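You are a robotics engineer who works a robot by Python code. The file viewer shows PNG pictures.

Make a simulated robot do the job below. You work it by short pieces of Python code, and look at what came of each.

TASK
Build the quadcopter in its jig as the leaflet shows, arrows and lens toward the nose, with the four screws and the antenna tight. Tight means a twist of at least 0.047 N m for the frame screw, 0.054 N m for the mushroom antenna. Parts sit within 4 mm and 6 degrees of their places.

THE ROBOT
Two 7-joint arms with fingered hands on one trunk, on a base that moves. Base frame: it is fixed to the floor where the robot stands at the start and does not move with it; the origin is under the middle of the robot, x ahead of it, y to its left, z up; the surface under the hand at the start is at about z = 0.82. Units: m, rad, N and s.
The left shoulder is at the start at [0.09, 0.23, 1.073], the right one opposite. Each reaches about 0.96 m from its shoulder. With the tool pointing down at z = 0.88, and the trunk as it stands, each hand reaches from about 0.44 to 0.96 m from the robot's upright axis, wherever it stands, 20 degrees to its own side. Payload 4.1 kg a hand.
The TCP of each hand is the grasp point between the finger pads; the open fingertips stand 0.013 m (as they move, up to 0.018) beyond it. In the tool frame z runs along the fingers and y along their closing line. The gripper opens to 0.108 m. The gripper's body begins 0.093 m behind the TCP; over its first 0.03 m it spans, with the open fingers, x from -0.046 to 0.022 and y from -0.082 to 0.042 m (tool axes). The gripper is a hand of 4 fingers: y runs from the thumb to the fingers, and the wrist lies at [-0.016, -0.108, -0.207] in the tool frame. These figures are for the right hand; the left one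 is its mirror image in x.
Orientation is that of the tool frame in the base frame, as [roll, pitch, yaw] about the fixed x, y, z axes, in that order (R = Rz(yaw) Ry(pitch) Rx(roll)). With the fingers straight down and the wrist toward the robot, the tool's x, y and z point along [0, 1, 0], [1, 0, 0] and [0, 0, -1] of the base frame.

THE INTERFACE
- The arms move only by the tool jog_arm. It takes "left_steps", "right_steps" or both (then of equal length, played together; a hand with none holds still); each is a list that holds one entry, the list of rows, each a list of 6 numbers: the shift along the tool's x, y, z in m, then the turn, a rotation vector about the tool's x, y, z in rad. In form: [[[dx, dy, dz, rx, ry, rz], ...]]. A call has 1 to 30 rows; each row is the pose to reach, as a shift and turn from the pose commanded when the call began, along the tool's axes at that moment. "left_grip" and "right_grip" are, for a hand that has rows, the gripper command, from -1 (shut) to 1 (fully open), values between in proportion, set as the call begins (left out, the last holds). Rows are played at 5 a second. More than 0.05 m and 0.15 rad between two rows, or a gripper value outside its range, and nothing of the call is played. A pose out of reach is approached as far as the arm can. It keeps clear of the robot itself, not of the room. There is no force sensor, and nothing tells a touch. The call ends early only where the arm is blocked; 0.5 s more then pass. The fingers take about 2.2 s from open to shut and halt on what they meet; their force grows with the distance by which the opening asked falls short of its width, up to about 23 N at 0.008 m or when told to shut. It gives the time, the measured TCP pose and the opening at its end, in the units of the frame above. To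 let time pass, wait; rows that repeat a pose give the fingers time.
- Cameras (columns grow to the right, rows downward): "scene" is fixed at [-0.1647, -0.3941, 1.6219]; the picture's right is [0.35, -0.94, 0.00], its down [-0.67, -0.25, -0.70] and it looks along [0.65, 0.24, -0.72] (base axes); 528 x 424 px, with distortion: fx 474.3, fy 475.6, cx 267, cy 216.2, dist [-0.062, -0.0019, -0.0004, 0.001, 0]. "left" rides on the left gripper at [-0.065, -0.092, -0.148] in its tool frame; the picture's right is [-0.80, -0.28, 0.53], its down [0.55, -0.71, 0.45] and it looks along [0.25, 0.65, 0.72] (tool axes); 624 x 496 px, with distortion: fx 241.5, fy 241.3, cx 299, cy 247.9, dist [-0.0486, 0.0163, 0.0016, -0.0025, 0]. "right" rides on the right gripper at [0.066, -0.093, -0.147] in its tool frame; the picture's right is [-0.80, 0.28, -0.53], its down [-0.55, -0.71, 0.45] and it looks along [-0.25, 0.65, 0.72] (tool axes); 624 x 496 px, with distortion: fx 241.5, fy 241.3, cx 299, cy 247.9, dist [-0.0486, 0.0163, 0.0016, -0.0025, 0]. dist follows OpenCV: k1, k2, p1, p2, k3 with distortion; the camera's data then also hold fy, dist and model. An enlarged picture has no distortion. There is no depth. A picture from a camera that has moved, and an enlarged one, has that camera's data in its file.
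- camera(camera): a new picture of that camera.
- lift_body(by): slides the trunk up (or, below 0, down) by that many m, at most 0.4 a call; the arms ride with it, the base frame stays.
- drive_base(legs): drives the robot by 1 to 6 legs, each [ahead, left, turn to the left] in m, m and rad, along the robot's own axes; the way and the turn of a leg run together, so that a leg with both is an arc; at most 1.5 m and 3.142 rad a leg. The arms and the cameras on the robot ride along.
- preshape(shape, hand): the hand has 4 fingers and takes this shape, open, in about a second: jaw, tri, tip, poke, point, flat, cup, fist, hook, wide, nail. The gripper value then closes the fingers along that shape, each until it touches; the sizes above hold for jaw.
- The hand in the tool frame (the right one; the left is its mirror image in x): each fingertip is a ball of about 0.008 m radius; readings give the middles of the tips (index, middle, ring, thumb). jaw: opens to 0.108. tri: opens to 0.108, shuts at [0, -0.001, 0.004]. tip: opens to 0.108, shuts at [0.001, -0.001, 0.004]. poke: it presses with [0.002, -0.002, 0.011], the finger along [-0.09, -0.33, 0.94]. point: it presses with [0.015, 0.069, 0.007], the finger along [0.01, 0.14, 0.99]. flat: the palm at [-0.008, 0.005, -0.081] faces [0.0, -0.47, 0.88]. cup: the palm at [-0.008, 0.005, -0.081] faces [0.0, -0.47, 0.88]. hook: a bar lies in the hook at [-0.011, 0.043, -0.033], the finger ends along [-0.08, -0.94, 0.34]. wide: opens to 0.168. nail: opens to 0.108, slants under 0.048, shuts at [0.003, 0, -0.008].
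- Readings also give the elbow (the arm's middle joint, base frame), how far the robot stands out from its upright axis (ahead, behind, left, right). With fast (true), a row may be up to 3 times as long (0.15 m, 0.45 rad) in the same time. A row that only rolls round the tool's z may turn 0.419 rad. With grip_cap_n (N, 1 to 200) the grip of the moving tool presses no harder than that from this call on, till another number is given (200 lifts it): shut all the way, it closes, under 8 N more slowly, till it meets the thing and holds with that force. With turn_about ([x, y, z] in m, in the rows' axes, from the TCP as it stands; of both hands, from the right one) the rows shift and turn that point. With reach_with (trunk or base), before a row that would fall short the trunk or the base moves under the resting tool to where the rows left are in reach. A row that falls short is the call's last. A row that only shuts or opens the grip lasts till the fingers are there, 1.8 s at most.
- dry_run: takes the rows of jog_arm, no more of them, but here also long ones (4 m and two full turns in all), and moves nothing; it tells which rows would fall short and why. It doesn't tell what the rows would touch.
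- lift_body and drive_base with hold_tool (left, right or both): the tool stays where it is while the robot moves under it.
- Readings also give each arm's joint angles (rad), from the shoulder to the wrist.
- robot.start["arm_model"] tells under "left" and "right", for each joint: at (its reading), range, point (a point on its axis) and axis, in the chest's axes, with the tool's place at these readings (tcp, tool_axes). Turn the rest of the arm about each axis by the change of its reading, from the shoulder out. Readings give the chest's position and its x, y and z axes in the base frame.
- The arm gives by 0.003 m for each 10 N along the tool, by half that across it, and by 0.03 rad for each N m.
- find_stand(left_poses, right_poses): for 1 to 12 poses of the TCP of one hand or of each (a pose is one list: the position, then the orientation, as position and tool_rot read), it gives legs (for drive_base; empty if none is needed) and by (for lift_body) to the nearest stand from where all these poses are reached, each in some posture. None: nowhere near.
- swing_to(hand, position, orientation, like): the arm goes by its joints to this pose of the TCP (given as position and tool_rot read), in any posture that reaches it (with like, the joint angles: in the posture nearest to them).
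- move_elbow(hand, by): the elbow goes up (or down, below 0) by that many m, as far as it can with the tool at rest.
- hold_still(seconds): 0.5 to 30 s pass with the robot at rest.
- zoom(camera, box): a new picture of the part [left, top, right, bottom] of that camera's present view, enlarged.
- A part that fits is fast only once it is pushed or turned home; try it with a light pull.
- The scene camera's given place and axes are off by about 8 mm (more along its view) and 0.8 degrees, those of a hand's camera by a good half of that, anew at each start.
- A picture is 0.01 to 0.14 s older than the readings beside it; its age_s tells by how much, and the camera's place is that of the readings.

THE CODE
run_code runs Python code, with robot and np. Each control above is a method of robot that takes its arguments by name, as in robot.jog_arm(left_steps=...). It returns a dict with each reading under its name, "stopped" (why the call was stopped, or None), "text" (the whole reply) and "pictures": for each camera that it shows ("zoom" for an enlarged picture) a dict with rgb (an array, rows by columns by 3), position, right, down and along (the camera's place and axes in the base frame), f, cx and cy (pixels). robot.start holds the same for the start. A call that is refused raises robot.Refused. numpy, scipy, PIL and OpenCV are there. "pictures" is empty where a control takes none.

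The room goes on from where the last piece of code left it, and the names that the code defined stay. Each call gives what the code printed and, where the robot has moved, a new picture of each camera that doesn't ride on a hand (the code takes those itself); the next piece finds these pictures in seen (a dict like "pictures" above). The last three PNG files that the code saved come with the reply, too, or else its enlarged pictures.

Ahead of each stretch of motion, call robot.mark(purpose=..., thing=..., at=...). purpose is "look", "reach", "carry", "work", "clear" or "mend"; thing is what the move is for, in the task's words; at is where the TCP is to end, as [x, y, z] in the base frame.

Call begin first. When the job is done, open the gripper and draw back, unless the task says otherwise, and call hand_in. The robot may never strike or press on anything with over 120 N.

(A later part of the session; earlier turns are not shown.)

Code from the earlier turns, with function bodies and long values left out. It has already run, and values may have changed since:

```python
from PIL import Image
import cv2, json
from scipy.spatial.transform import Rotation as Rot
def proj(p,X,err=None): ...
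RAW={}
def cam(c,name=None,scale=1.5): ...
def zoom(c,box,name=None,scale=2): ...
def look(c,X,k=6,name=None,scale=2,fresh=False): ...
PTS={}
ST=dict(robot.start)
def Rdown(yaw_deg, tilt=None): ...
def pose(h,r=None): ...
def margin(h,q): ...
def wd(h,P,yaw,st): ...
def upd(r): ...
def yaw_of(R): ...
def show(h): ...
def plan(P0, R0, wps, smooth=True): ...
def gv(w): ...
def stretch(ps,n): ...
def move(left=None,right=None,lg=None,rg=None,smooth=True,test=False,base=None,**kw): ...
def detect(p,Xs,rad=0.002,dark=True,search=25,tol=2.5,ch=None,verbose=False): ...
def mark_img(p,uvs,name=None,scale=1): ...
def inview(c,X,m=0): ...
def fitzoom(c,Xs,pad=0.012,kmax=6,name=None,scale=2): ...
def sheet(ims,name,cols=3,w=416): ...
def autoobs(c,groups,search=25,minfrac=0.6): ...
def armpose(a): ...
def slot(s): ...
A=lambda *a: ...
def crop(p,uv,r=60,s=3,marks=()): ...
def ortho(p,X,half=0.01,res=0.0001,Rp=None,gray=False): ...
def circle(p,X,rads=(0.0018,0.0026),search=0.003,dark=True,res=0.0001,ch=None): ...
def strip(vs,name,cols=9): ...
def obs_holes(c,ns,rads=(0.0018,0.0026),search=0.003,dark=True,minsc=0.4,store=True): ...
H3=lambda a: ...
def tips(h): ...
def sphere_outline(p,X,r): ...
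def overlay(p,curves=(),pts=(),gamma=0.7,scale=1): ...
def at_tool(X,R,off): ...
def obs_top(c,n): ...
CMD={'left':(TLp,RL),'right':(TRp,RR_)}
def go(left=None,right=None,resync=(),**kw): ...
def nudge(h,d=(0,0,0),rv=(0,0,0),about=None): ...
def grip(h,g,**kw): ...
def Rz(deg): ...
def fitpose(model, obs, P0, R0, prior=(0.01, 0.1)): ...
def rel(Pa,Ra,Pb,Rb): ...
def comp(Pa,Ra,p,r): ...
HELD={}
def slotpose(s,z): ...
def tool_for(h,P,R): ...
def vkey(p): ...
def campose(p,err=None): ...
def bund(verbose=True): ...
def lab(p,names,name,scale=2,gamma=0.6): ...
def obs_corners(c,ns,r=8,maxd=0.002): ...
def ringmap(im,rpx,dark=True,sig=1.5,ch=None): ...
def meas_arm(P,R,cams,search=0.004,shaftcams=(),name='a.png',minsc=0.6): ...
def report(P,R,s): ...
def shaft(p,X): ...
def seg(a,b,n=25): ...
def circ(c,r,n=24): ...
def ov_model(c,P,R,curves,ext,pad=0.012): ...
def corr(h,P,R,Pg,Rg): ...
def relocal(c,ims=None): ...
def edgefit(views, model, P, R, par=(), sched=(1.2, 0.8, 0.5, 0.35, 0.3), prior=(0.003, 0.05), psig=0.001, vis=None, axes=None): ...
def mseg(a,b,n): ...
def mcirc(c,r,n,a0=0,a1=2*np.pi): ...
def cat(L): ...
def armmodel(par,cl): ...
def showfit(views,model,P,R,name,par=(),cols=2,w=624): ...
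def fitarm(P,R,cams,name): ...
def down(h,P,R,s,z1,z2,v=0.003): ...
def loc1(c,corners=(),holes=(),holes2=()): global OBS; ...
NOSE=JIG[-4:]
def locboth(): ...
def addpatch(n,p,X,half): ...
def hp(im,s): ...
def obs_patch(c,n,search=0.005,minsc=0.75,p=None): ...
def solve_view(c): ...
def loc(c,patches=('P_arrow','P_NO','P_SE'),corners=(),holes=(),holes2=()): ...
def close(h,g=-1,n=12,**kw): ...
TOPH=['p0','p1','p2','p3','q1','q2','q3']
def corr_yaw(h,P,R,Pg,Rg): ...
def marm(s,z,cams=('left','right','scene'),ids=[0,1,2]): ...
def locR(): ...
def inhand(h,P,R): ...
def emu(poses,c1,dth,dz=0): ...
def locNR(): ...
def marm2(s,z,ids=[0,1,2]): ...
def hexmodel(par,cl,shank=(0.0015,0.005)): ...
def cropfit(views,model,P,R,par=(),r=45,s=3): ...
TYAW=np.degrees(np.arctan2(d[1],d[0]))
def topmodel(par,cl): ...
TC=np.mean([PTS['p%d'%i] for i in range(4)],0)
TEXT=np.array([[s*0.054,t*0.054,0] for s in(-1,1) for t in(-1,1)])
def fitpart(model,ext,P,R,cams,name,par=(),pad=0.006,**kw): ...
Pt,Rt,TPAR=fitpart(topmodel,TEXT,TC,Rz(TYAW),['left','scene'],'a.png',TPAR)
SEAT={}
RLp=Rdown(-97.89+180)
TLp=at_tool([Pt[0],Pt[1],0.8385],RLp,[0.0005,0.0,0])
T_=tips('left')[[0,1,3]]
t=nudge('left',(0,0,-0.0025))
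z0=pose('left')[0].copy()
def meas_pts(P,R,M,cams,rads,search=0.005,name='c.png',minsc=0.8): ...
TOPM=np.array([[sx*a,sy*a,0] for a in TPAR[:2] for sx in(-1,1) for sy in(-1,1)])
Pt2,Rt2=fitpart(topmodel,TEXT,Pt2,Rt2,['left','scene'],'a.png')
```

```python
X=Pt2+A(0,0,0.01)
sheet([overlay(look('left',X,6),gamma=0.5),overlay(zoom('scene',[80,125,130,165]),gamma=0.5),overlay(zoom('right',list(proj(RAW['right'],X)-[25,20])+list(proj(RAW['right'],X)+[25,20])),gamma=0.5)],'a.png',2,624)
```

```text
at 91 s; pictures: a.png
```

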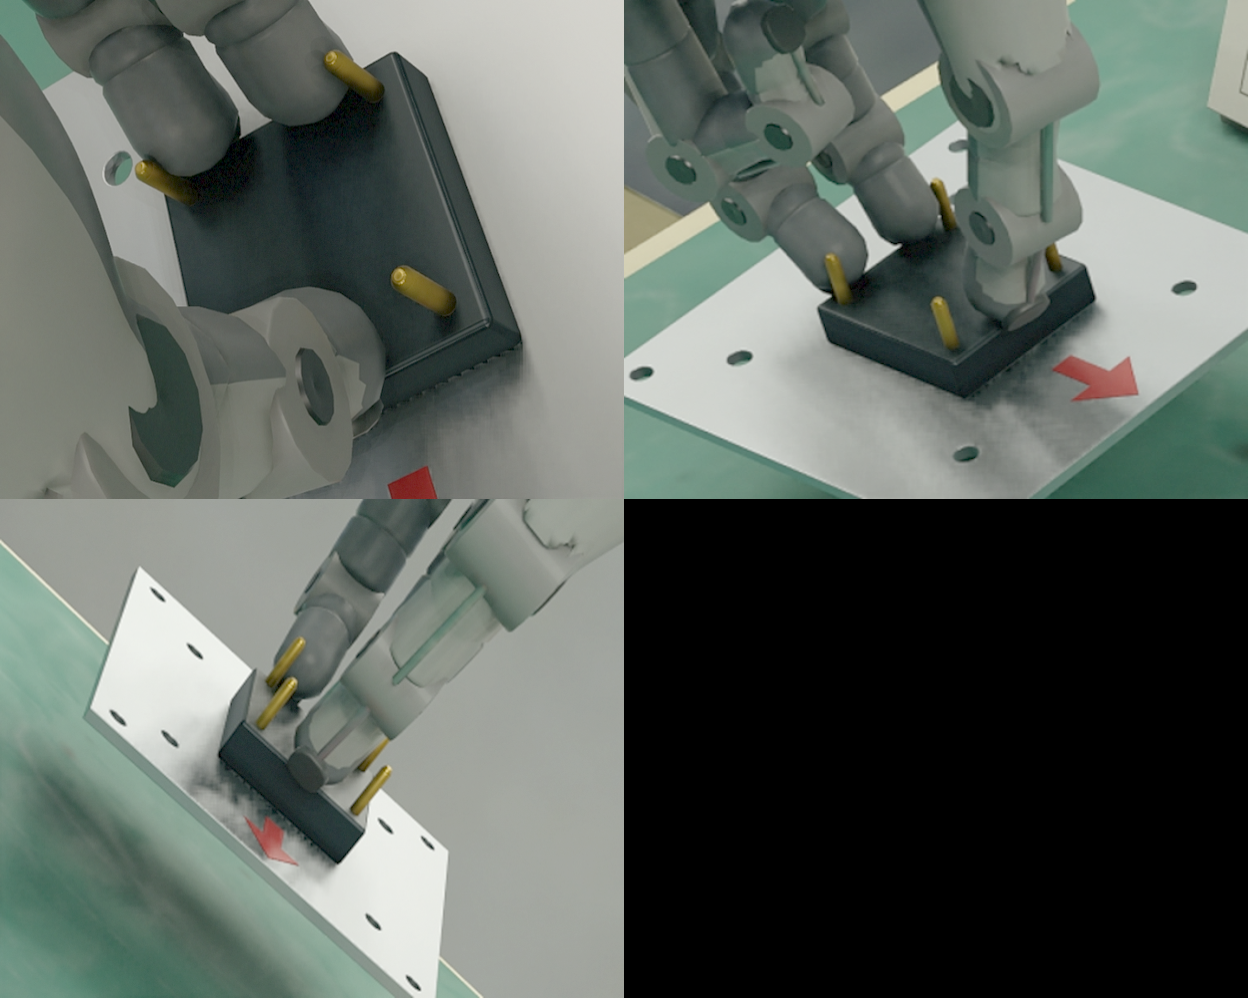

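```python
robot.mark(purpose='mend',thing='top plate, slipping in the grip',at=(CMD['left'][0]-A(0,0,0.036)).tolist())
r=go(left=[(*nudge('left',(0,0,-0.03)),0.012),(*nudge('left',(0,0,-0.0365)),0.004)]); print(ST['left_fingertips'])
r=go(left=[CMD['left']]*3+[(*nudge('left',(0,0,0.012)),0.006)],lg=gv(0.05))
r=upd(robot.preshape(shape='nail',hand='left')); print(ST['left_fingertips'],ST['left_width'])
r=grip('left',gv(0.048))
for c in('left','scene','right'): cam(c)
Pt,Rt=meas_pts(A(Pt2[0],Pt2[1],0.825),Rz(-100.7),TOPM,[('left',),('scene',)],(0.002,0.0027),name=None)
Pt,Rt=fitpart(topmodel,TEXT,Pt,Rt,['left','scene'],'b.png')
X=pose('left')[0]
def zb(c,X,w):
    u=proj(RAW[c],X); return zoom(c,list(u-[w,w*0.8])+list(u+[w,w*0.8]))
sheet([overlay(look('left',X,4),gamma=0.5),overlay(zb('scene',X,28),gamma=0.5),overlay(zb('right',X,28),gamma=0.5)],'a.png',2,624)
```

```text
err mm [-0.6935 -0.3282  0.6   ] mrad [-2.  -2.8  3.1] | left t 93.0 [0.6025 0.3473 0.8451] yaw 82.29 z [ 0.0028 -0.002  -1.    ] w 0.0252 q [ 1.28  1.14 -1.61  1.03 -1.91  1.45 -1.11] el [0.3058, 0.3886, 1.2009]
[[-0.0088, 0.0166, 0.0034], [0.0094, 0.0209, 0.0031], [0.0268, -0.0035, -0.0708], [0.0004, -0.0205, 0.0018]]
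 err mm [-0.4935 -0.2282 -0.6   ] mrad [-2.  -2.8  3.1] | left t 95.3 [0.6027 0.3474 0.8559] yaw 82.29 z [ 0.0028 -0.002  -1.    ] w 0.0486 q [ 1.3   1.15 -1.61  1.03 -1.9   1.46 -1.12] el [0.3031, 0.3889, 1.2102]
[[-0.0016, 0.0606, 0.0039], [0.0101, -0.0039, -0.0466], [0.0274, -0.0065, -0.0604], [0.0065, -0.0608, 0.0022]] 0.1069
left t 98.2 [0.6027 0.3474 0.8556] yaw 82.29 z [ 0.0028 -0.002  -1.    ] w 0.0491 q [ 1.3   1.15 -1.61  1.03 -1.9   1.46 -1.12] el [0.3033, 0.3927, 1.2083]
[[-0.0007, 0.0314, -0.0066], [0.0086, -0.0036, -0.0511], [0.0274, -0.0065, -0.0604], [0.0023, -0.0325, -0.0087]]
l 0 [-0.8 -1. ] 0.36 | l 1 [-2.7  3.6] 0.96 | l 2 [-1.1  0.1] 0.24 | l 3 [-0.6  2.8] 0.89 | l 4 [-2.8  1.5] 0.93 | l 5 [-2.4  3.1] 0.99 | l 6 [ 1.9 -4.7] 0.27 | l 7 [-1.   2.6] 0.98 | s 0 [-3.4  1. ] 0.94 | s 1 [-3.   3.1] 0.82 | s 2 [-1.3  0.6] 0.86 | s 3 [-0.8  2.8] 0.83 | s 4 [-3.1  1.3] 0.98 | s 5 [-2.4  2.4] 0.61 | s 6 [-1.6  1. ] 0.93 | s 7 [-1.2  2.5] 0.98 | 
res mm [0.25 0.12 0.15 0.18 0.07 0.09 0.19 0.08 0.07 0.09 0.03 0.08] [0.6015 0.3458 0.8248] [-99.39   0.11   0.09]
 fit: [('left', 248, 0.11), ('scene', 296, 0.14)] P [0.6014 0.3456 0.825 ] ypr [-99.34   0.12   0.06]
at 98 s; pictures: scene, b.png, a.png
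```

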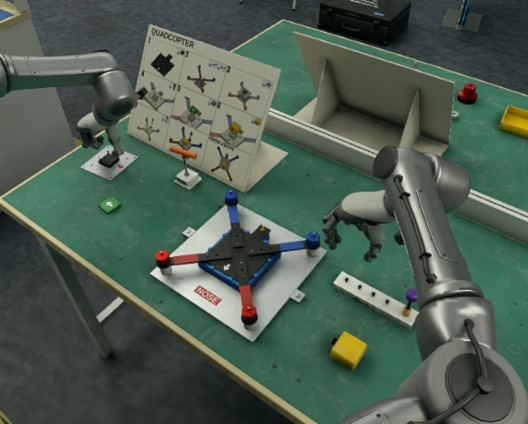

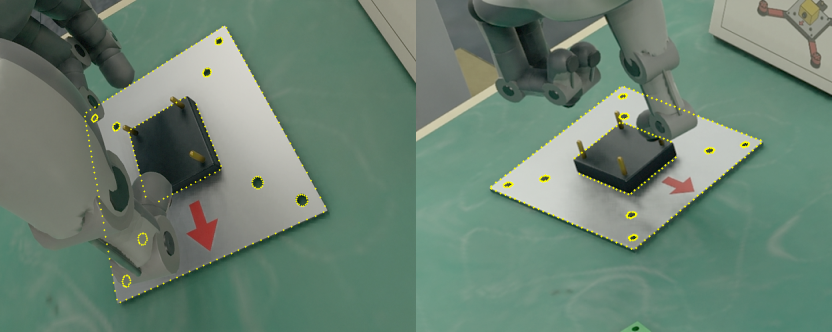

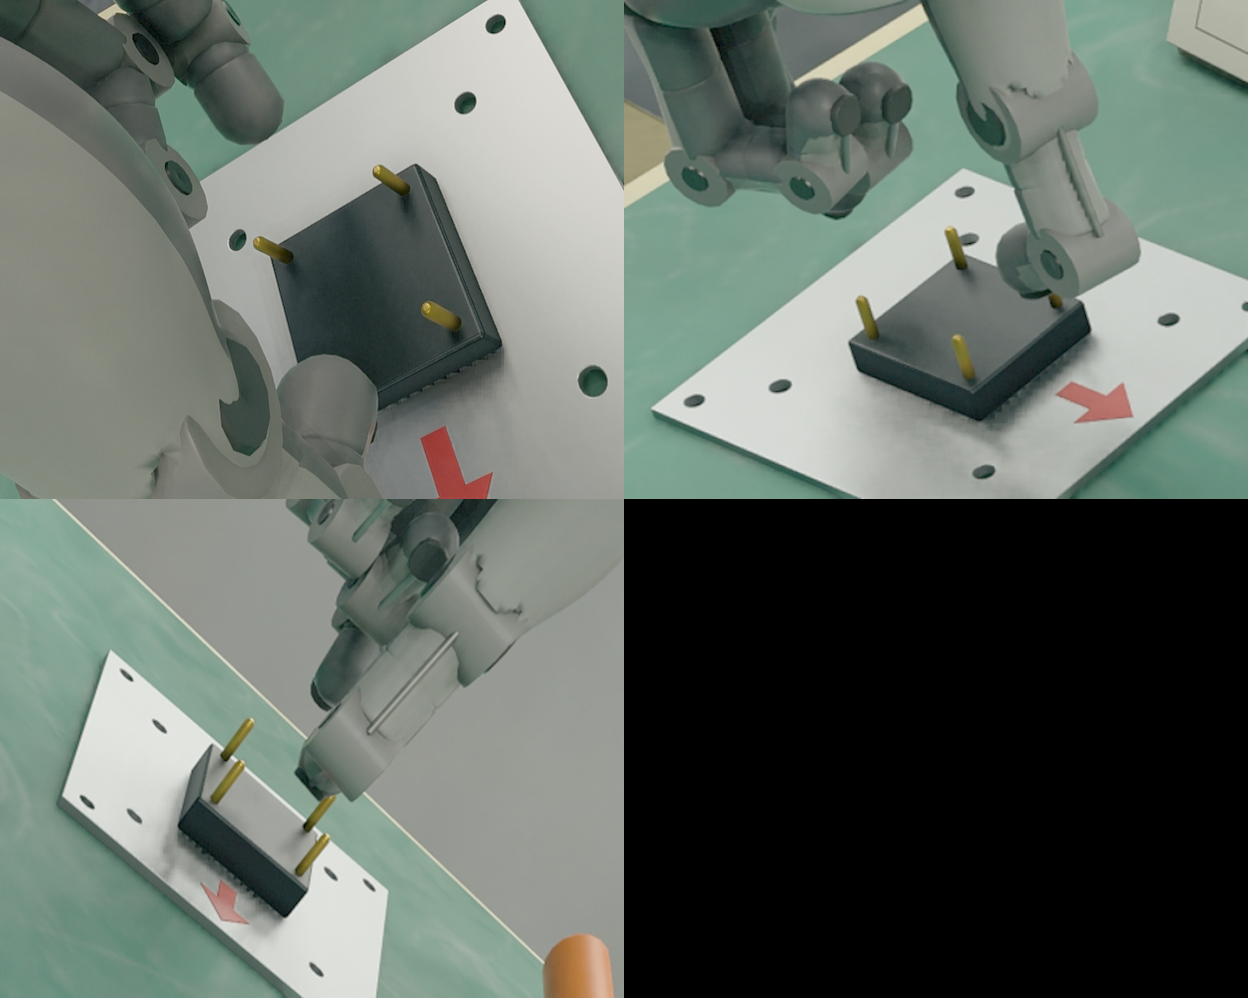

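```python
RLp=Rdown(-99.34+180); TLp=at_tool([Pt[0],Pt[1],0.8285],RLp,[0.0005,-0.0005,0])
robot.mark(purpose='reach',thing='top plate',at=TLp.tolist())
r=go(left=[(TLp+A(0,0,0.016),RLp,0.008),(TLp,RLp,0.005)],resync=['left']); print(ST['left_fingertips'])
for c in('left','scene','right'): cam(c)
X=pose('left')[0]
sheet([overlay(look('left',X,4),gamma=0.5),overlay(zb('right',X+A(0,0,0.005),22),gamma=0.5)],'a.png',2,624)
```

```text
err mm [ 0.2526 -0.5586 -0.4   ] mrad [ 3.2  3.5 -2.6] | left t 100.1 [0.6022 0.3455 0.8281] yaw 80.51 z [-0.0035  0.0032 -1.    ] w 0.0488 q [ 1.26  1.13 -1.62  1.02 -1.92  1.42 -1.13] el [0.3035, 0.3866, 1.1926]
[[-0.0007, 0.0314, -0.0066], [0.0086, -0.0036, -0.0511], [0.0274, -0.0065, -0.0604], [0.0015, -0.0321, -0.0085]]
at 100 s; pictures: scene, a.png
```

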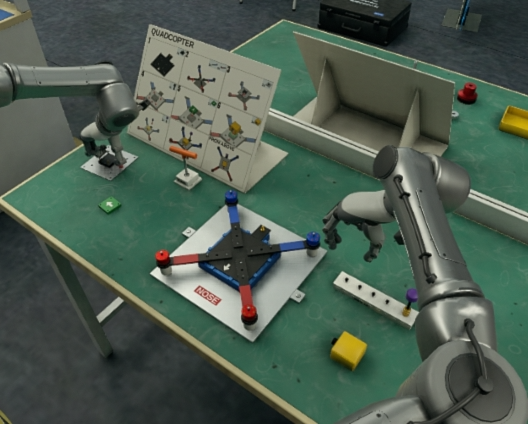

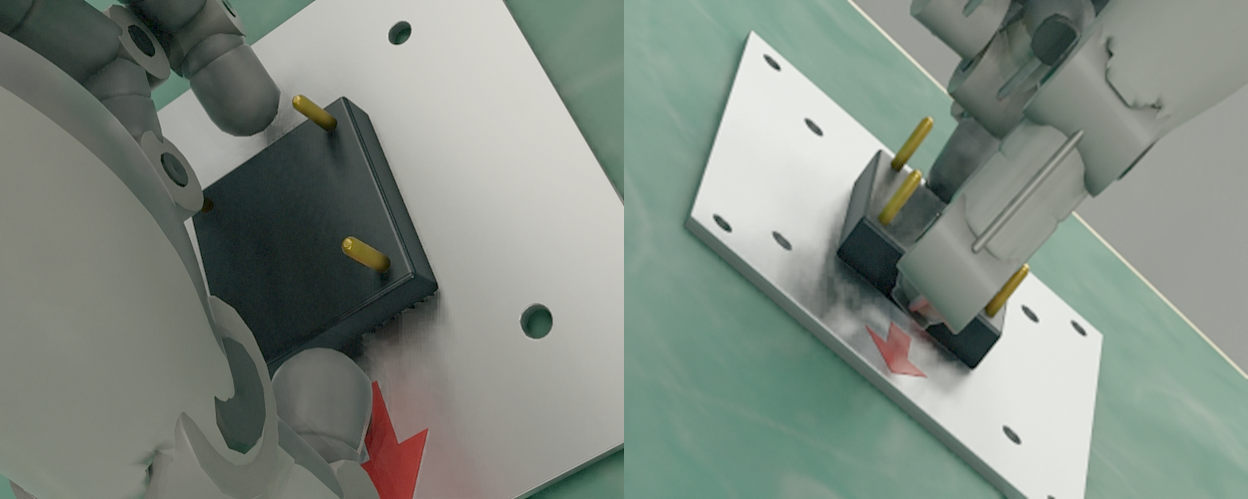

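```python
t=nudge('left',(0,0,-0.0025)); r=go(left=[t]); print(ST['left_fingertips'])
r=close('left',n=6,grip_cap_n=8); z0=pose('left')[0].copy()
robot.mark(purpose='carry',thing='top plate',at=(t[0]+A(0,0,0.02)).tolist())
r=go(left=[(*nudge('left',(0,0,0.02)),0.008)]); print(ST['left_fingertips'])
for c in('left','scene','right'): cam(c)
Pt2,Rt2=meas_pts(Pt+pose('left')[0]-z0,Rt,TOPM,[('left',),('scene',)],(0.002,0.0027),name=None)
Pt2,Rt2=fitpart(topmodel,TEXT,Pt2,Rt2,['left','scene'],'b.png'); inhand('left',Pt2,Rt2)
X=pose('left')[0]
sheet([overlay(look('left',X,4),gamma=0.5),overlay(zb('right',X+A(0,0,0.005),22),gamma=0.5)],'a.png',2,624)
```

```text
err mm [-0.3474 -0.4586 -0.2   ] mrad [ 3.2  3.5 -2.6] | left t 100.7 [0.6016 0.3456 0.8258] yaw 80.51 z [-0.0035  0.0032 -1.    ] w 0.0488 q [ 1.26  1.12 -1.62  1.01 -1.92  1.41 -1.13] el [0.3074, 0.3845, 1.1921]
[[-0.0007, 0.0314, -0.0066], [0.0086, -0.0036, -0.0511], [0.0274, -0.0065, -0.0604], [0.0015, -0.0321, -0.0085]]
left t 103.2 [0.6016 0.3456 0.8263] yaw 80.51 z [-0.0035  0.0032 -1.    ] w 0.0345 q [ 1.26  1.12 -1.62  1.01 -1.92  1.41 -1.13] el [0.3063, 0.387, 1.1935]
[[-0.0016, 0.0242, -0.0082], [0.0083, -0.0034, -0.0628], [0.0271, -0.0047, -0.0713], [0.0015, -0.0266, -0.0087]]
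 err mm [-0.0474  0.3414 -0.8   ] mrad [ 3.2  3.5 -2.6] | left t 104.7 [0.6019 0.3464 0.8452] yaw 80.51 z [-0.0035  0.0032 -1.    ] w 0.0304 q [ 1.28  1.15 -1.61  1.04 -1.92  1.44 -1.13] el [0.3028, 0.3924, 1.203]
[[-0.0009, 0.0229, -0.0067], [0.0083, -0.0034, -0.0628], [0.0269, -0.0045, -0.0701], [0.0015, -0.0254, -0.0087]]
l 0 [-0.9  0.8] 0.21 | l 1 [-0.8  3.1] 0.33 | l 2 [-4.1 -2.5] 0.2 | l 3 [-2.4 -4.5] 0.28 | l 4 [ 0.4 -0.5] 0.32 | l 5 [2.  4.3] 0.3 | l 6 [-3.1  0.9] 0.4 | l 7 [-1.2 -4.5] 0.3 | s 0 [4.1 3. ] 0.42 | s 1 [ 1.4 -4.9] 0.27 | s 2 [-3.1 -4.1] 0.26 | s 3 [ 2.3 -4. ] 0.24 | s 4 [1.  0.5] 0.89 | s 5 [-2.   0.7] 0.15 | s 6 [1. 2.] 0.8 | s 7 [ 4.7 -0.9] 0.35 | 
res mm [0. 0.] [0.6022 0.3467 0.8442] [-100.53   -1.11    0.01]
 fit: [('left', 105, 0.29), ('scene', 188, 0.29)] P [0.6024 0.3456 0.8445] ypr [-100.27   -0.76   -1.42] 
in hand [-0.0006 -0.0008  0.0006] [-89.21   0.91 178.81] [[-0.0009, 0.0229, -0.0067], [0.0083, -0.0034, -0.0628], [0.0269, -0.0045, -0.0701], [0.0015, -0.0254, -0.0087]]
at 105 s; pictures: scene, b.png, a.png
```

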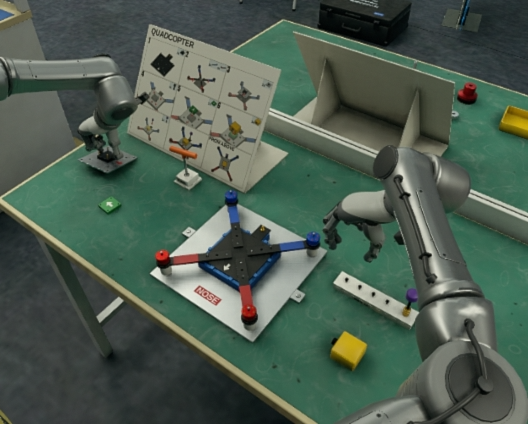

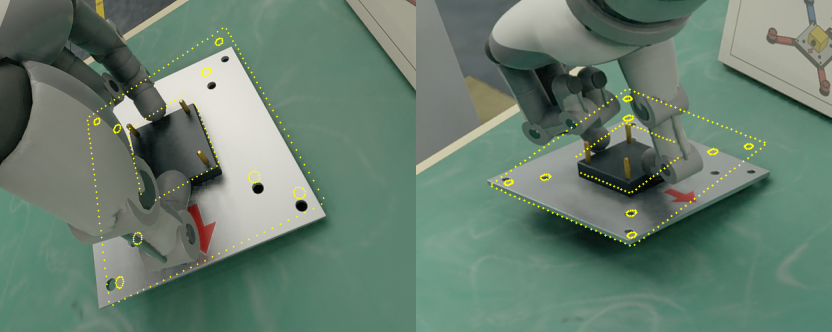

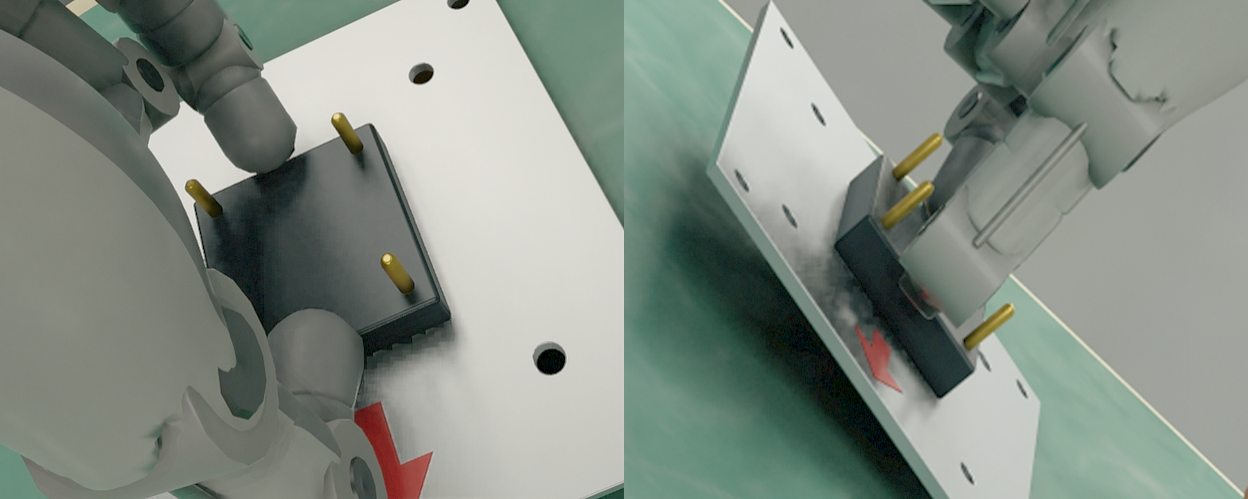

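```python
best=None
pl=fitzoom('left',Pt2+TEXT@Rt2.T,0.02); ps=fitzoom('scene',Pt2+TEXT@Rt2.T,0.02)
for roll in(-16,16):
    R_=Rt@Rot.from_euler('x',roll,degrees=True).as_matrix(); P_=A(0.602,0.346,0.8395)
    P_,R_,_=edgefit([pl,ps],topmodel,P_,R_,sched=(3,2,1.2,0.8,0.5,0.3),prior=(0.005,0.1)); print('lowest corner',(P_+TEXT@R_.T)[:,2].min())
    if roll==16 or best is None: cand=(P_,R_)
    showfit([pl,ps],topmodel,P_,R_,'a.png' if roll<0 else 'b.png',cols=2,w=416)
```

```text
fit: [('left', 244, 0.16), ('scene', 293, 0.28)] P [0.5994 0.3454 0.8389] ypr [-100.26   -0.95  -13.31] 
lowest corner 0.8255387327414759
 fit: [('left', 130, 0.33), ('scene', 128, 0.45)] P [0.6025 0.3476 0.8375] ypr [-99.93   0.09  13.51] 
lowest corner 0.8247812855398721
at 105 s; pictures: a.png, b.png
```

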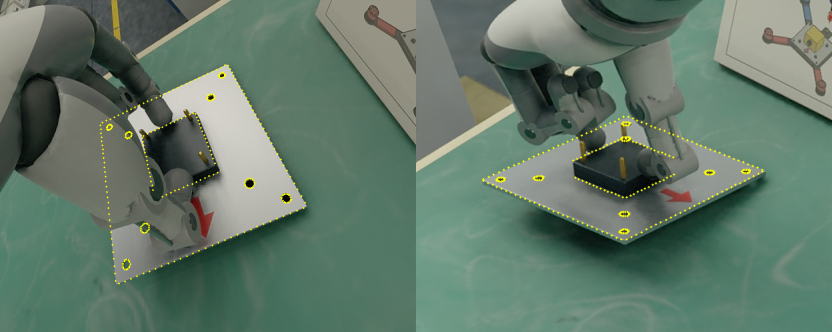

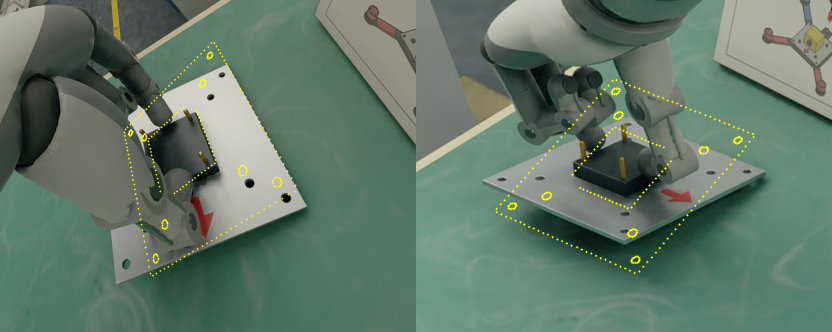

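```python
robot.mark(purpose='mend',thing='top plate, tilted in the pinch',at=(CMD['left'][0]-A(0,0,0.014)).tolist())
t=nudge('left',(0,0,-0.0145)); r=go(left=[(*t,0.005)])
r=go(left=[t]*3+[(*nudge('left',(0,0,0.017)),0.008)],lg=gv(0.048))
r=upd(robot.preshape(shape='tri',hand='left'))
for c in('left','scene'): cam(c)
Pt,Rt=meas_pts(A(0.6,0.3455,0.825),Rz(-100),TOPM,[('left',),('scene',)],(0.002,0.0027),name=None)
Pt,Rt=fitpart(topmodel,TEXT,Pt,Rt,['left','scene'],None)
RLp=Rdown(np.degrees(np.arctan2(Rt[1,0],Rt[0,0]))+180); TLp=at_tool([Pt[0],Pt[1],0.844],RLp,[0.0005,-0.0005,0])
r=go(left=[(TLp,RLp)]*6,lg=gv(0.052),resync=['left']); print(ST['left_fingertips'])
r=go(left=[(*nudge('left',(0,0,-0.011)),0.004)]); print(ST['left_fingertips'])
cam('right'); X=pose('left')[0]; Image.fromarray(overlay(zb('right',X,22),gamma=0.5)).save('a.png')
```

```text
err mm [ 1.2526 -0.5586  0.5   ] mrad [ 5.2  3.2 -2.6] | left t 106.2 [0.6032 0.3455 0.832 ] yaw 80.51 z [-0.0032  0.0052 -1.    ] w 0.0298 q [ 1.26  1.13 -1.62  1.02 -1.92  1.42 -1.13] el [0.3068, 0.3873, 1.1923]
 err mm [ 0.0526 -1.0586  0.5   ] mrad [ 3.2  3.5 -2.6] | left t 109.1 [0.602 0.345 0.849] yaw 80.51 z [-0.0035  0.0032 -1.    ] w 0.0486 q [ 1.29  1.15 -1.61  1.05 -1.92  1.45 -1.13] el [0.303, 0.3918, 1.2058]
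l 0 [-0.5 -1.2] 0.34 | l 1 [ 2.5 -1.1] 0.96 | l 2 [-0.6  5. ] 0.24 | l 3 [ 1.5 -1. ] 0.97 | l 4 [ 2.7 -0.4] 0.91 | l 5 [ 2.4 -1. ] 0.98 | l 6 [3.4 3.4] 0.32 | l 7 [ 1.7 -0.9] 0.98 | s 0 [ 2.6 -0.9] 0.73 | s 1 [ 2.4 -2.1] 0.83 | s 2 [ 1.5 -0.7] 0.76 | s 3 [ 1.5 -1.7] 0.95 | s 4 [ 2.4 -1.1] 0.96 | s 5 [ 2.5 -2. ] 0.66 | s 6 [ 1.6 -1. ] 0.91 | s 7 [ 1.7 -1.6] 0.92 | 
res mm [0.16 0.47 0.31 0.2  0.38 0.66 0.32 0.28 0.11 0.33] [0.6023 0.3447 0.8247] [-100.52    0.19    0.13]
 fit: [('left', 249, 0.11), ('scene', 299, 0.3)] P [0.6021 0.3449 0.8247] ypr [-100.57    0.09    0.22] 
 err mm [0.9001 0.444  1.    ] mrad [ 6.7 -0.2  4.9] | left t 111.9 [0.6036 0.3457 0.845 ] yaw 79.71 z [ 0.0002  0.0067 -1.    ] w 0.0521 q [ 1.28  1.15 -1.62  1.05 -1.92  1.43 -1.13] el [0.3074, 0.3901, 1.2021]
[[-0.0092, 0.0336, 0.0037], [0.0099, 0.0329, 0.0042], [0.0274, -0.0084, -0.0595], [0.0023, -0.0344, 0.0026]]
 err mm [0.9001 0.144  2.8   ] mrad [ 4.3 -1.8  3.9] | left t 113.0 [0.6036 0.3454 0.8358] yaw 79.65 z [ 0.0018  0.0043 -1.    ] w 0.0519 q [ 1.27  1.14 -1.62  1.03 -1.93  1.42 -1.13] el [0.3056, 0.3889, 1.1964]
[[-0.0092, 0.0336, 0.0037], [0.0099, 0.0329, 0.0042], [0.0274, -0.0084, -0.0595], [0.0029, -0.0334, 0.0027]]
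at 113 s; pictures: scene, a.png
```

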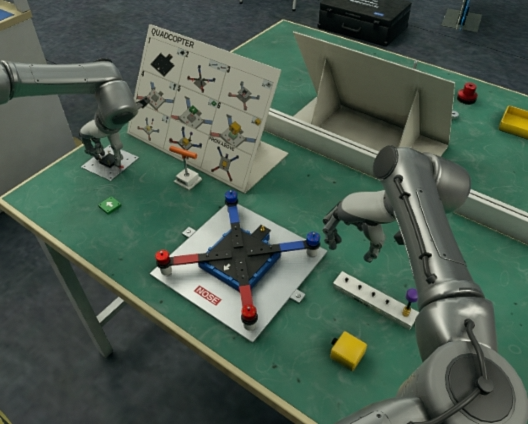

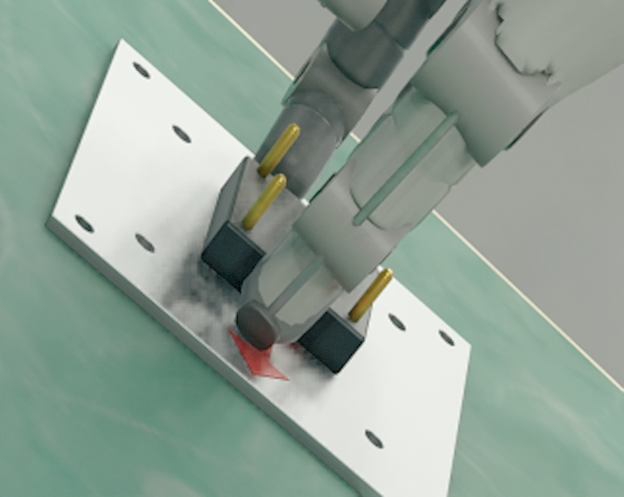

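```python
def handz():
    cam('left'); P_,R_=fitpart(topmodel,TEXT,Pt,Rt,['left'],None); P,R=pose('left'); print('TCP by vision',P-(P_-Pt),'cmd',CMD['left'][0])
handz()
r=go(left=[nudge('left',(0,0,-0.002))]); print(ST['left_fingertips']); handz()
cam('right'); X=pose('left')[0]; Image.fromarray(overlay(zb('right',X,22),gamma=0.5)).save('a.png')
```

```text
fit: [('left', 255, 0.06)] P [0.6025 0.3445 0.8251] ypr [-100.77    0.2     0.07] 
TCP by vision [0.6032 0.3457 0.8354] cmd [0.6027 0.3453 0.833 ]
 err mm [1.0001 0.144  4.7   ] mrad [ 1.4 -1.3  2.9] | left t 113.7 [0.6037 0.3454 0.8357] yaw 79.60 z [ 0.0013  0.0014 -1.    ] w 0.0523 q [ 1.27  1.14 -1.61  1.03 -1.92  1.42 -1.13] el [0.3061, 0.391, 1.1935]
[[-0.0092, 0.0336, 0.0037], [0.0099, 0.0329, 0.0042], [0.0274, -0.0084, -0.0595], [0.0029, -0.0334, 0.0027]]
 fit: [('left', 252, 0.06)] P [0.6026 0.3446 0.8251] ypr [-100.77    0.22    0.04] 
TCP by vision [0.6032 0.3457 0.8353] cmd [0.6027 0.3453 0.831 ]
at 114 s; pictures: scene, a.png
```

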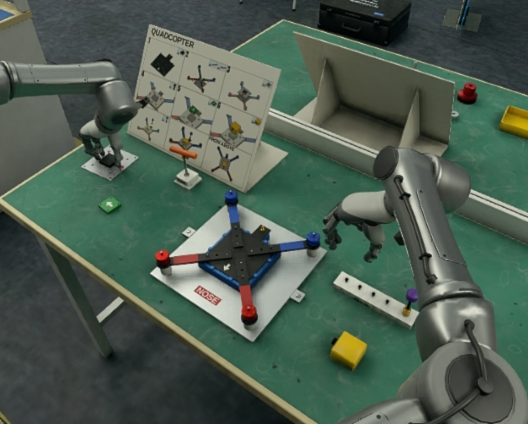

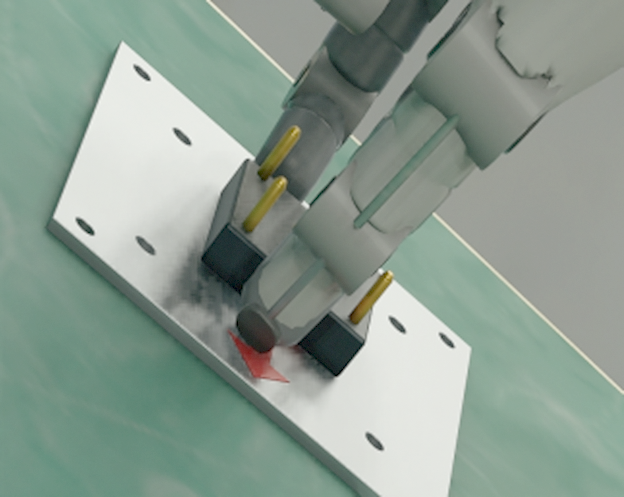

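```python
ZOFF=-0.0025
P,R=CMD['left']; piv=P+R@A(0,0.033,0.013)
t=nudge('left',(0,0,0.0025),R[:,0]*np.radians(-2.2),about=piv)
robot.mark(purpose='reach',thing='top plate',at=t[0].tolist())
r=go(left=[t]*8,lg=-1,grip_cap_n=9); print(ST['left_fingertips']); z0=pose('left')[0].copy()
robot.mark(purpose='carry',thing='top plate',at=(t[0]+A(0,0,0.018)).tolist())
r=go(left=[(*nudge('left',(0,0,0.018)),0.006)]); print(ST['left_fingertips'])
for c in('left','scene','right'): cam(c)
Pt2,Rt2=meas_pts(Pt+pose('left')[0]-z0-A(0,0,0.002),Rt,TOPM,[('left',),('scene',)],(0.002,0.0027),0.007,name=None)
Pt2,Rt2=fitpart(topmodel,TEXT,Pt2,Rt2,['left','scene'],'b.png'); inhand('left',Pt2,Rt2)
X=pose('left')[0]
sheet([overlay(look('left',X,4),gamma=0.5),overlay(zb('right',X+A(0,0,0.0),22),gamma=0.5)],'a.png',2,624)
```

```text
err mm [-0.6128 -1.0893  4.6764] mrad [-14.1  -0.4   1.9] | left t 116.2 [0.602  0.3437 0.8369] yaw 79.54 z [ 0.0074  0.0236 -0.9997] w 0.0337 q [ 1.28  1.13 -1.62  1.04 -1.94  1.43 -1.12] el [0.3088, 0.3854, 1.1962]
[[-0.0099, 0.026, 0.0047], [0.0091, 0.0269, 0.0043], [0.0269, -0.0071, -0.0636], [0.0018, -0.0252, 0.0038]]
 err mm [-0.6128  0.5107 -0.7236] mrad [-6.5  2.2  1.9] | left t 117.7 [0.602  0.3453 0.8495] yaw 79.54 z [ 0.0048  0.0312 -0.9995] w 0.0336 q [ 1.3   1.14 -1.62  1.06 -1.94  1.46 -1.12] el [0.3078, 0.3878, 1.2047]
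[[-0.0095, 0.0269, 0.004], [0.0091, 0.0269, 0.0043], [0.0277, -0.0034, -0.0712], [0.002, -0.0236, 0.0029]]
l 0 [ 3.6 -1.3] 0.39 | l 1 [1.9 2.5] 0.96 | l 2 [-1.1  1.9] 0.93 | l 3 [1.  0.5] 0.95 | l 4 [0.3 3.3] 0.43 | l 5 [1.5 2.5] 0.99 | l 6 [-0.8  2. ] 0.92 | l 7 [0.9 1. ] 0.98 | s 0 [4.5 3.5] 0.88 | s 1 [3.4 1.8] 0.63 | s 2 [3.7 3.1] 0.82 | s 3 [2.9 1.5] 0.89 | s 4 [4.3 3.2] 0.96 | s 5 [3.8 1.8] 0.62 | s 6 [3.7 2.9] 0.91 | s 7 [3.2 1.8] 0.98 | 
res mm [0.59 0.24 0.2  0.49 0.3  0.15 0.15 0.06 0.12 0.12 0.05 0.1 ] [0.6034 0.3466 0.8379] [-100.88    0.31   -0.4 ]
 fit: [('left', 256, 0.21), ('scene', 293, 0.16)] P [0.6034 0.3466 0.8379] ypr [-100.87    0.27   -0.51] 
in hand [-0.0012  0.0011  0.0116] [-89.59   1.54 179.56] [[-0.0095, 0.0269, 0.004], [0.0091, 0.0269, 0.0043], [0.0277, -0.0034, -0.0712], [0.002, -0.0236, 0.0029]]
at 118 s; pictures: scene, b.png, a.png
```

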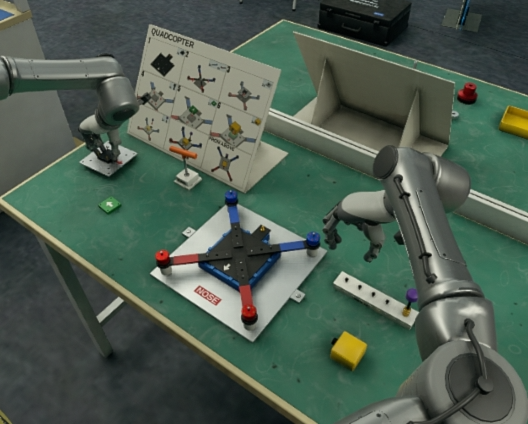

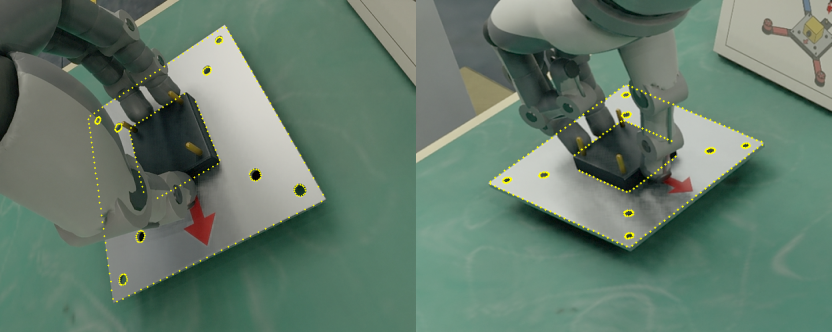

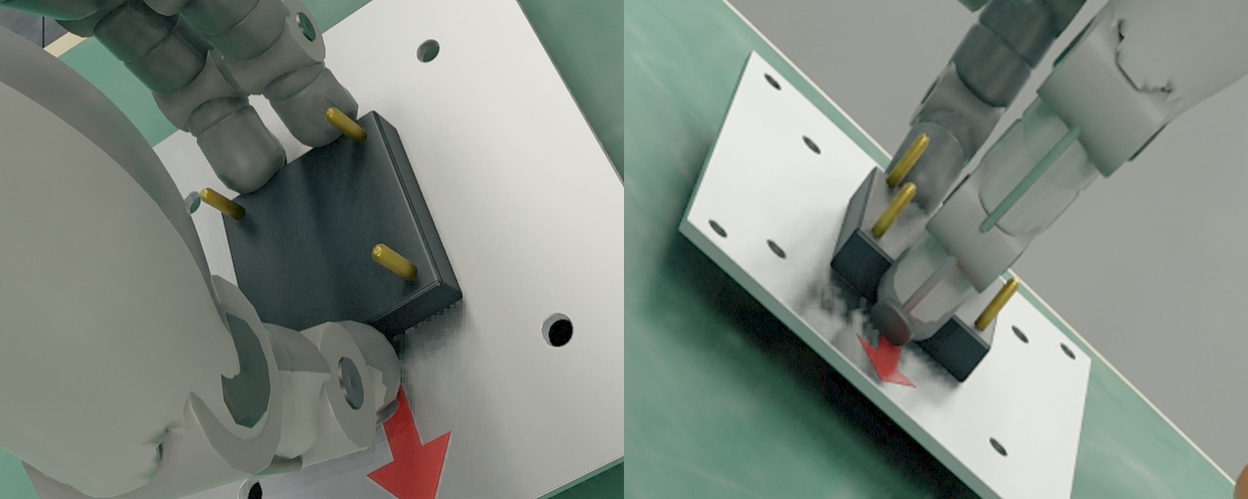

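```python
JC=np.mean([PTS[k+n] for k in 't' for n in('TL','TR','NL','NR')],0); d=PTS['tNL']+PTS['tNR']-PTS['tTL']-PTS['tTR']; d2=PTS['tTL']+PTS['tNL']-PTS['tTR']-PTS['tNR']
JYAW=(np.degrees(np.arctan2(d[1],d[0]))+np.degrees(np.arctan2(d2[1],d2[0]))+90)/2; print(JC,JYAW)
W1=tool_for('left',A(0.55,0.29,0.85),Rz(-130)); W2=tool_for('left',A(0.485,0.17,0.858),Rz(-175))
robot.mark(purpose='carry',thing='top plate to the jig',at=tool_for('left',A(JC[0],JC[1],0.867),Rz(JYAW))[0].tolist())
r=go(left=[(*W1,0.025,0.1),(*W2,0.025,0.1)],resync=['left']); print(ST['left_fingertips'])
for c in('left','scene'): cam(c)
Pt2,Rt2=meas_pts(*comp(*pose('left'),*HELD['left']),TOPM,[('left',),('scene',)],(0.002,0.0027),0.006,name=None)
Pt2,Rt2=fitpart(topmodel,TEXT,Pt2,Rt2,['left','scene'],'b.png'); inhand('left',Pt2,Rt2)
```

```text
[ 0.4069 -0.108   0.8689] 164.1175956331894
 err mm [ 0.2633  0.2983 -0.8049] mrad [ 9.3 -3.9 -2.2] | left t 121.3 [0.4837 0.1714 0.8688] yaw 5.28 z [ 0.0314  0.0039 -0.9995] w 0.033 q [ 1.4   1.35 -1.68  1.92 -2.3   1.04 -1.5 ] el [0.2708, 0.442, 1.258]
[[-0.0095, 0.0269, 0.004], [0.0091, 0.0269, 0.0043], [0.0277, -0.0034, -0.0712], [0.0018, -0.0237, 0.0042]]
l 0 [-1.9 -2.8] 0.33 | l 1 [-1.2  1.3] 0.93 | l 2 [0.3 1.9] 0.96 | l 3 [-0.3  1.8] 0.91 | l 4 [-0.2  0.6] 0.5 | l 5 [-1.   1.3] 0.96 | l 6 [0.  1.7] 0.92 | l 7 [-0.3  1.7] 0.92 | s 0 [1.5 4.8] 0.37 | s 1 [-1.5 -0.1] 0.85 | s 2 [-0.3  1.1] 0.86 | s 3 [-0.8  0.7] 0.86 | s 4 [-0.8  0.3] 0.59 | s 5 [-1.3  0.1] 0.96 | s 6 [-0.3  1.1] 0.99 | s 7 [-0.8  0.7] 0.92 | 
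res mm [0.18 0.45 0.25 0.13 0.44 0.24 0.45 0.26 0.29 0.37 0.12 0.24] [0.4856 0.1721 0.856 ] [-175.24   -0.05   -1.01]
 fit: [('left', 256, 0.14), ('scene', 278, 0.13)] P [0.4859 0.1723 0.8556] ypr [-175.24   -0.03   -0.92] 
in hand [0.0006 0.0018 0.0132] [-89.47   1.84 179.15] [[-0.0095, 0.0269, 0.004], [0.0091, 0.0269, 0.0043], [0.0277, -0.0034, -0.0712], [0.0018, -0.0237, 0.0042]]
at 121 s; pictures: scene, b.png
```

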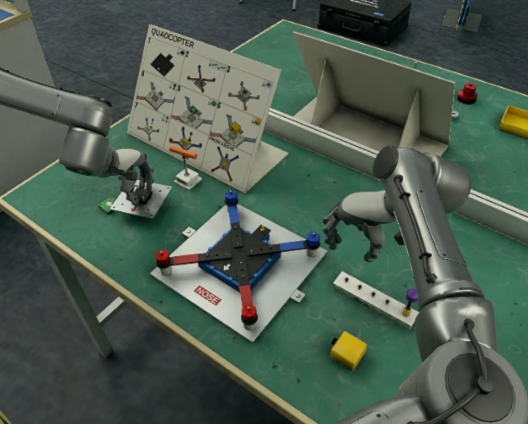

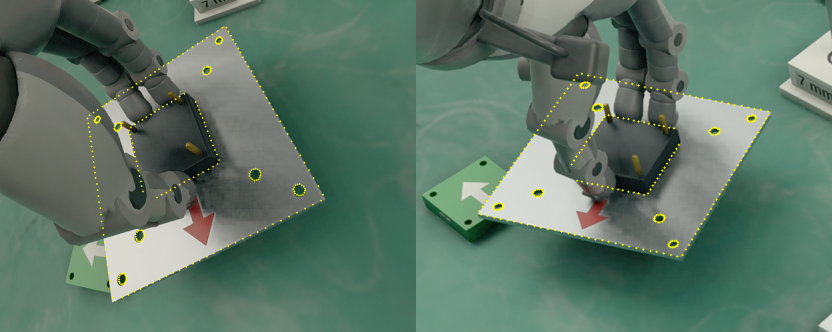

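```python
W1=tool_for('left',A(0.462,0.085,0.882),Rz(JYAW+4)); W2=tool_for('left',A(JC[0]+0.005,JC[1]+0.02,0.882),Rz(JYAW)); W3=tool_for('left',A(JC[0],JC[1],0.8765),Rz(JYAW))
r=go(left=[(*W1,0.025,0.1),(*W2,0.025,0.1),(*W3,0.008)],resync=['left']); print(ST['left_fingertips'])
cam('scene'); loc('right',patches=('P_NO','P_SE'),corners=[['k0','k1'],NOSE],holes=[]); cam('left','c.png',1)
def toprep(P,R):
    out=[]
    for n,s in dict(tNL=(1,-1),tNR=(1,1),tTL=(-1,-1),tTR=(-1,1)).items(): out.append((P+R@A(s[0]*0.04665,s[1]*0.04665,-0.0025)-PTS[n])*1000)
    print('hole bottom - pin top mm (NL,NR,TL,TR)',np.round(out,2).tolist())
Pt2,Rt2=meas_pts(*comp(*pose('left'),*HELD['left']),TOPM,[('right',),('scene',)],(0.002,0.0027),0.006,name=None)
Pt2,Rt2=fitpart(topmodel,TEXT,Pt2,Rt2,['right','scene'],'b.png'); inhand('left',Pt2,Rt2); toprep(Pt2,Rt2)
```

```text
err mm [-0.231   0.0236  2.233 ] mrad [-0.5  1.6 -0.8] | left t 125.8 [ 0.4044 -0.1078  0.8919] yaw -15.37 z [ 0.0252 -0.0235 -0.9994] w 0.0287 q [ 1.56  0.8  -1.61  1.84 -2.24  1.2  -1.47] el [0.342, 0.2396, 1.243]
[[-0.0087, 0.019, 0.0032], [0.0087, 0.0208, 0.0023], [0.0277, -0.0034, -0.0712], [-0.001, -0.0103, 0.001]]
P_NO [-0.5 -0.3] 0.98 P_SE [-0.7 -0.4] 0.96 None
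r 0 [3.3 4.4] 0.18 | r 1 [6. 0.] 0.39 | r 2 [0.2 4.9] 0.34 | r 3 [-5.5  0.6] 0.5 | r 4 [5.1 1.5] 0.32 | r 5 [ 1.7 -5.7] 0.25 | r 6 [1.6 3.3] 0.31 | r 7 [3.8 0.9] 0.24 | s 0 [3.1 4.8] 0.22 | s 1 [0.7 5.2] 0.53 | s 2 [ 5.5 -2. ] 0.53 | s 3 [4.8 3.8] 0.28 | s 4 [-4.7  0.1] 0.35 | s 5 [-2.2 -3. ] 0.2 | s 6 [0.5 1.9] 0.2 | s 7 [ 4.2 -1.4] 0.28 | 
Traceback (most recent call last):
  File "code73", line 9, in <module>
    Pt2,Rt2=meas_pts(*comp(*pose('left'),*HELD['left']),TOPM,[('right',),('scene',)],(0.002,0.0027),0.006,name=None)
            ~~~~~~~~^^^^^^^^^^^^^^^^^^^^^^^^^^^^^^^^^^^^^^^^^^^^^^^^^^^^^^^^^^^^^^^^^^^^^^^^^^^^^^^^^^^^^^^^^^^^^^^^
  File "code63", line 17, in meas_pts
    P2,R2,rr=fitpose(M,obs,P,R); print('res mm',np.round(np.linalg.norm(rr,axis=1),2),P2,np.round(Rot.from_matrix(R2).as_euler('ZYX',degrees=True),2)); return P2,R2
             ~~~~~~~^^^^^^^^^^^
  File "code28", line 11, in fitpose
    s=least_squares(res,np.zeros(6),x_scale=0.001,loss='soft_l1',f_scale=2); rr=res(s.x)[:-6]*0.1
  File "code28", line 10, in res
    return np.r_[np.concatenate(r),x[:3]/prior[0],x[3:]/prior[1]]
                 ~~~~~~~~~~~~~~^^^
ValueError: need at least one array to concatenate
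at 127 s; pictures: scene, c.png
```

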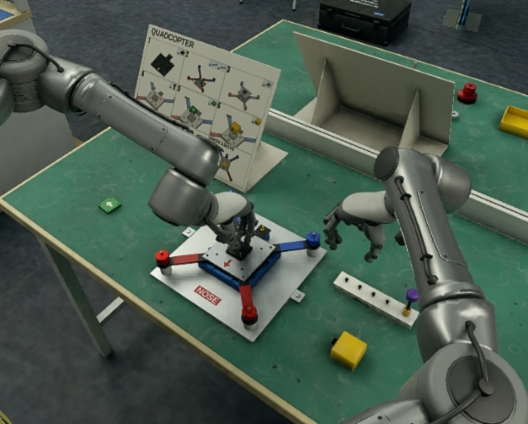

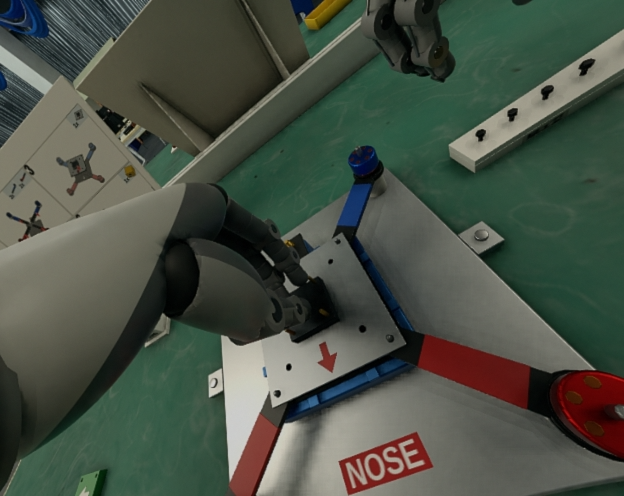

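```python
for c in('left','scene','right'): cam(c)
Xs=A(JC[0],JC[1],0.865)+TEXT@Rz(JYAW).T
ims=[overlay(fitzoom(c,Xs,0.01),gamma=0.7) for c in('left','scene','right')]
Image.fromarray(cv2.resize(ims[0],None,fx=1.6,fy=1.6,interpolation=cv2.INTER_CUBIC)).save('a.png'); sheet(ims[1:],'b.png',2,624)
Pt2,Rt2=meas_pts(A(JC[0],JC[1],0.8645),Rz(JYAW),TOPM,[('right',),('scene',)],(0.002,0.0027),0.006,name=None,minsc=0.7)
Pt2,Rt2=fitpart(topmodel,TEXT,Pt2,Rt2,['right','scene'],'c.png'); toprep(Pt2,Rt2)
```

```text
r 0 [-0.5  0.6] 0.71 | r 1 [-0.5  0. ] 0.69 | r 2 [-1.2  0.2] 0.74 | r 3 [-1.1 -0.2] 0.7 | r 4 [-1.  -0.3] 0.67 | r 5 [-0.6  0.1] 0.98 | r 6 [-1.1  0.5] 0.99 | r 7 [-1.1 -0.1] 0.98 | s 0 [-1.2 -0.2] 0.33 | s 1 [-0.1 -0.3] 0.74 | s 2 [-0.6 -0.2] 0.75 | s 3 [-0.6 -0.5] 0.7 | s 4 [1.6 5.8] 0.24 | s 5 [-0.4 -0.4] 0.99 | s 6 [-0.7 -0.3] 0.99 | s 7 [-0.6 -0.5] 0.96 | 
res mm [0.22 0.17 0.15 0.11 0.21 0.21 0.19 0.06 0.1  0.01] [ 0.4059 -0.1086  0.8652] [164.25   0.1   -0.05]
 fit: [('right', 278, 0.14), ('scene', 266, 0.11)] P [ 0.4059 -0.1086  0.8652] ypr [164.3    0.06  -0.17] 
hole bottom - pin top mm (NL,NR,TL,TR) [[-1.41, -0.57, -6.11], [-0.75, -0.69, -6.41], [-1.11, -0.61, -5.98], [-0.81, -0.45, -6.3]]
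at 127 s; pictures: a.png, b.png, c.png
```

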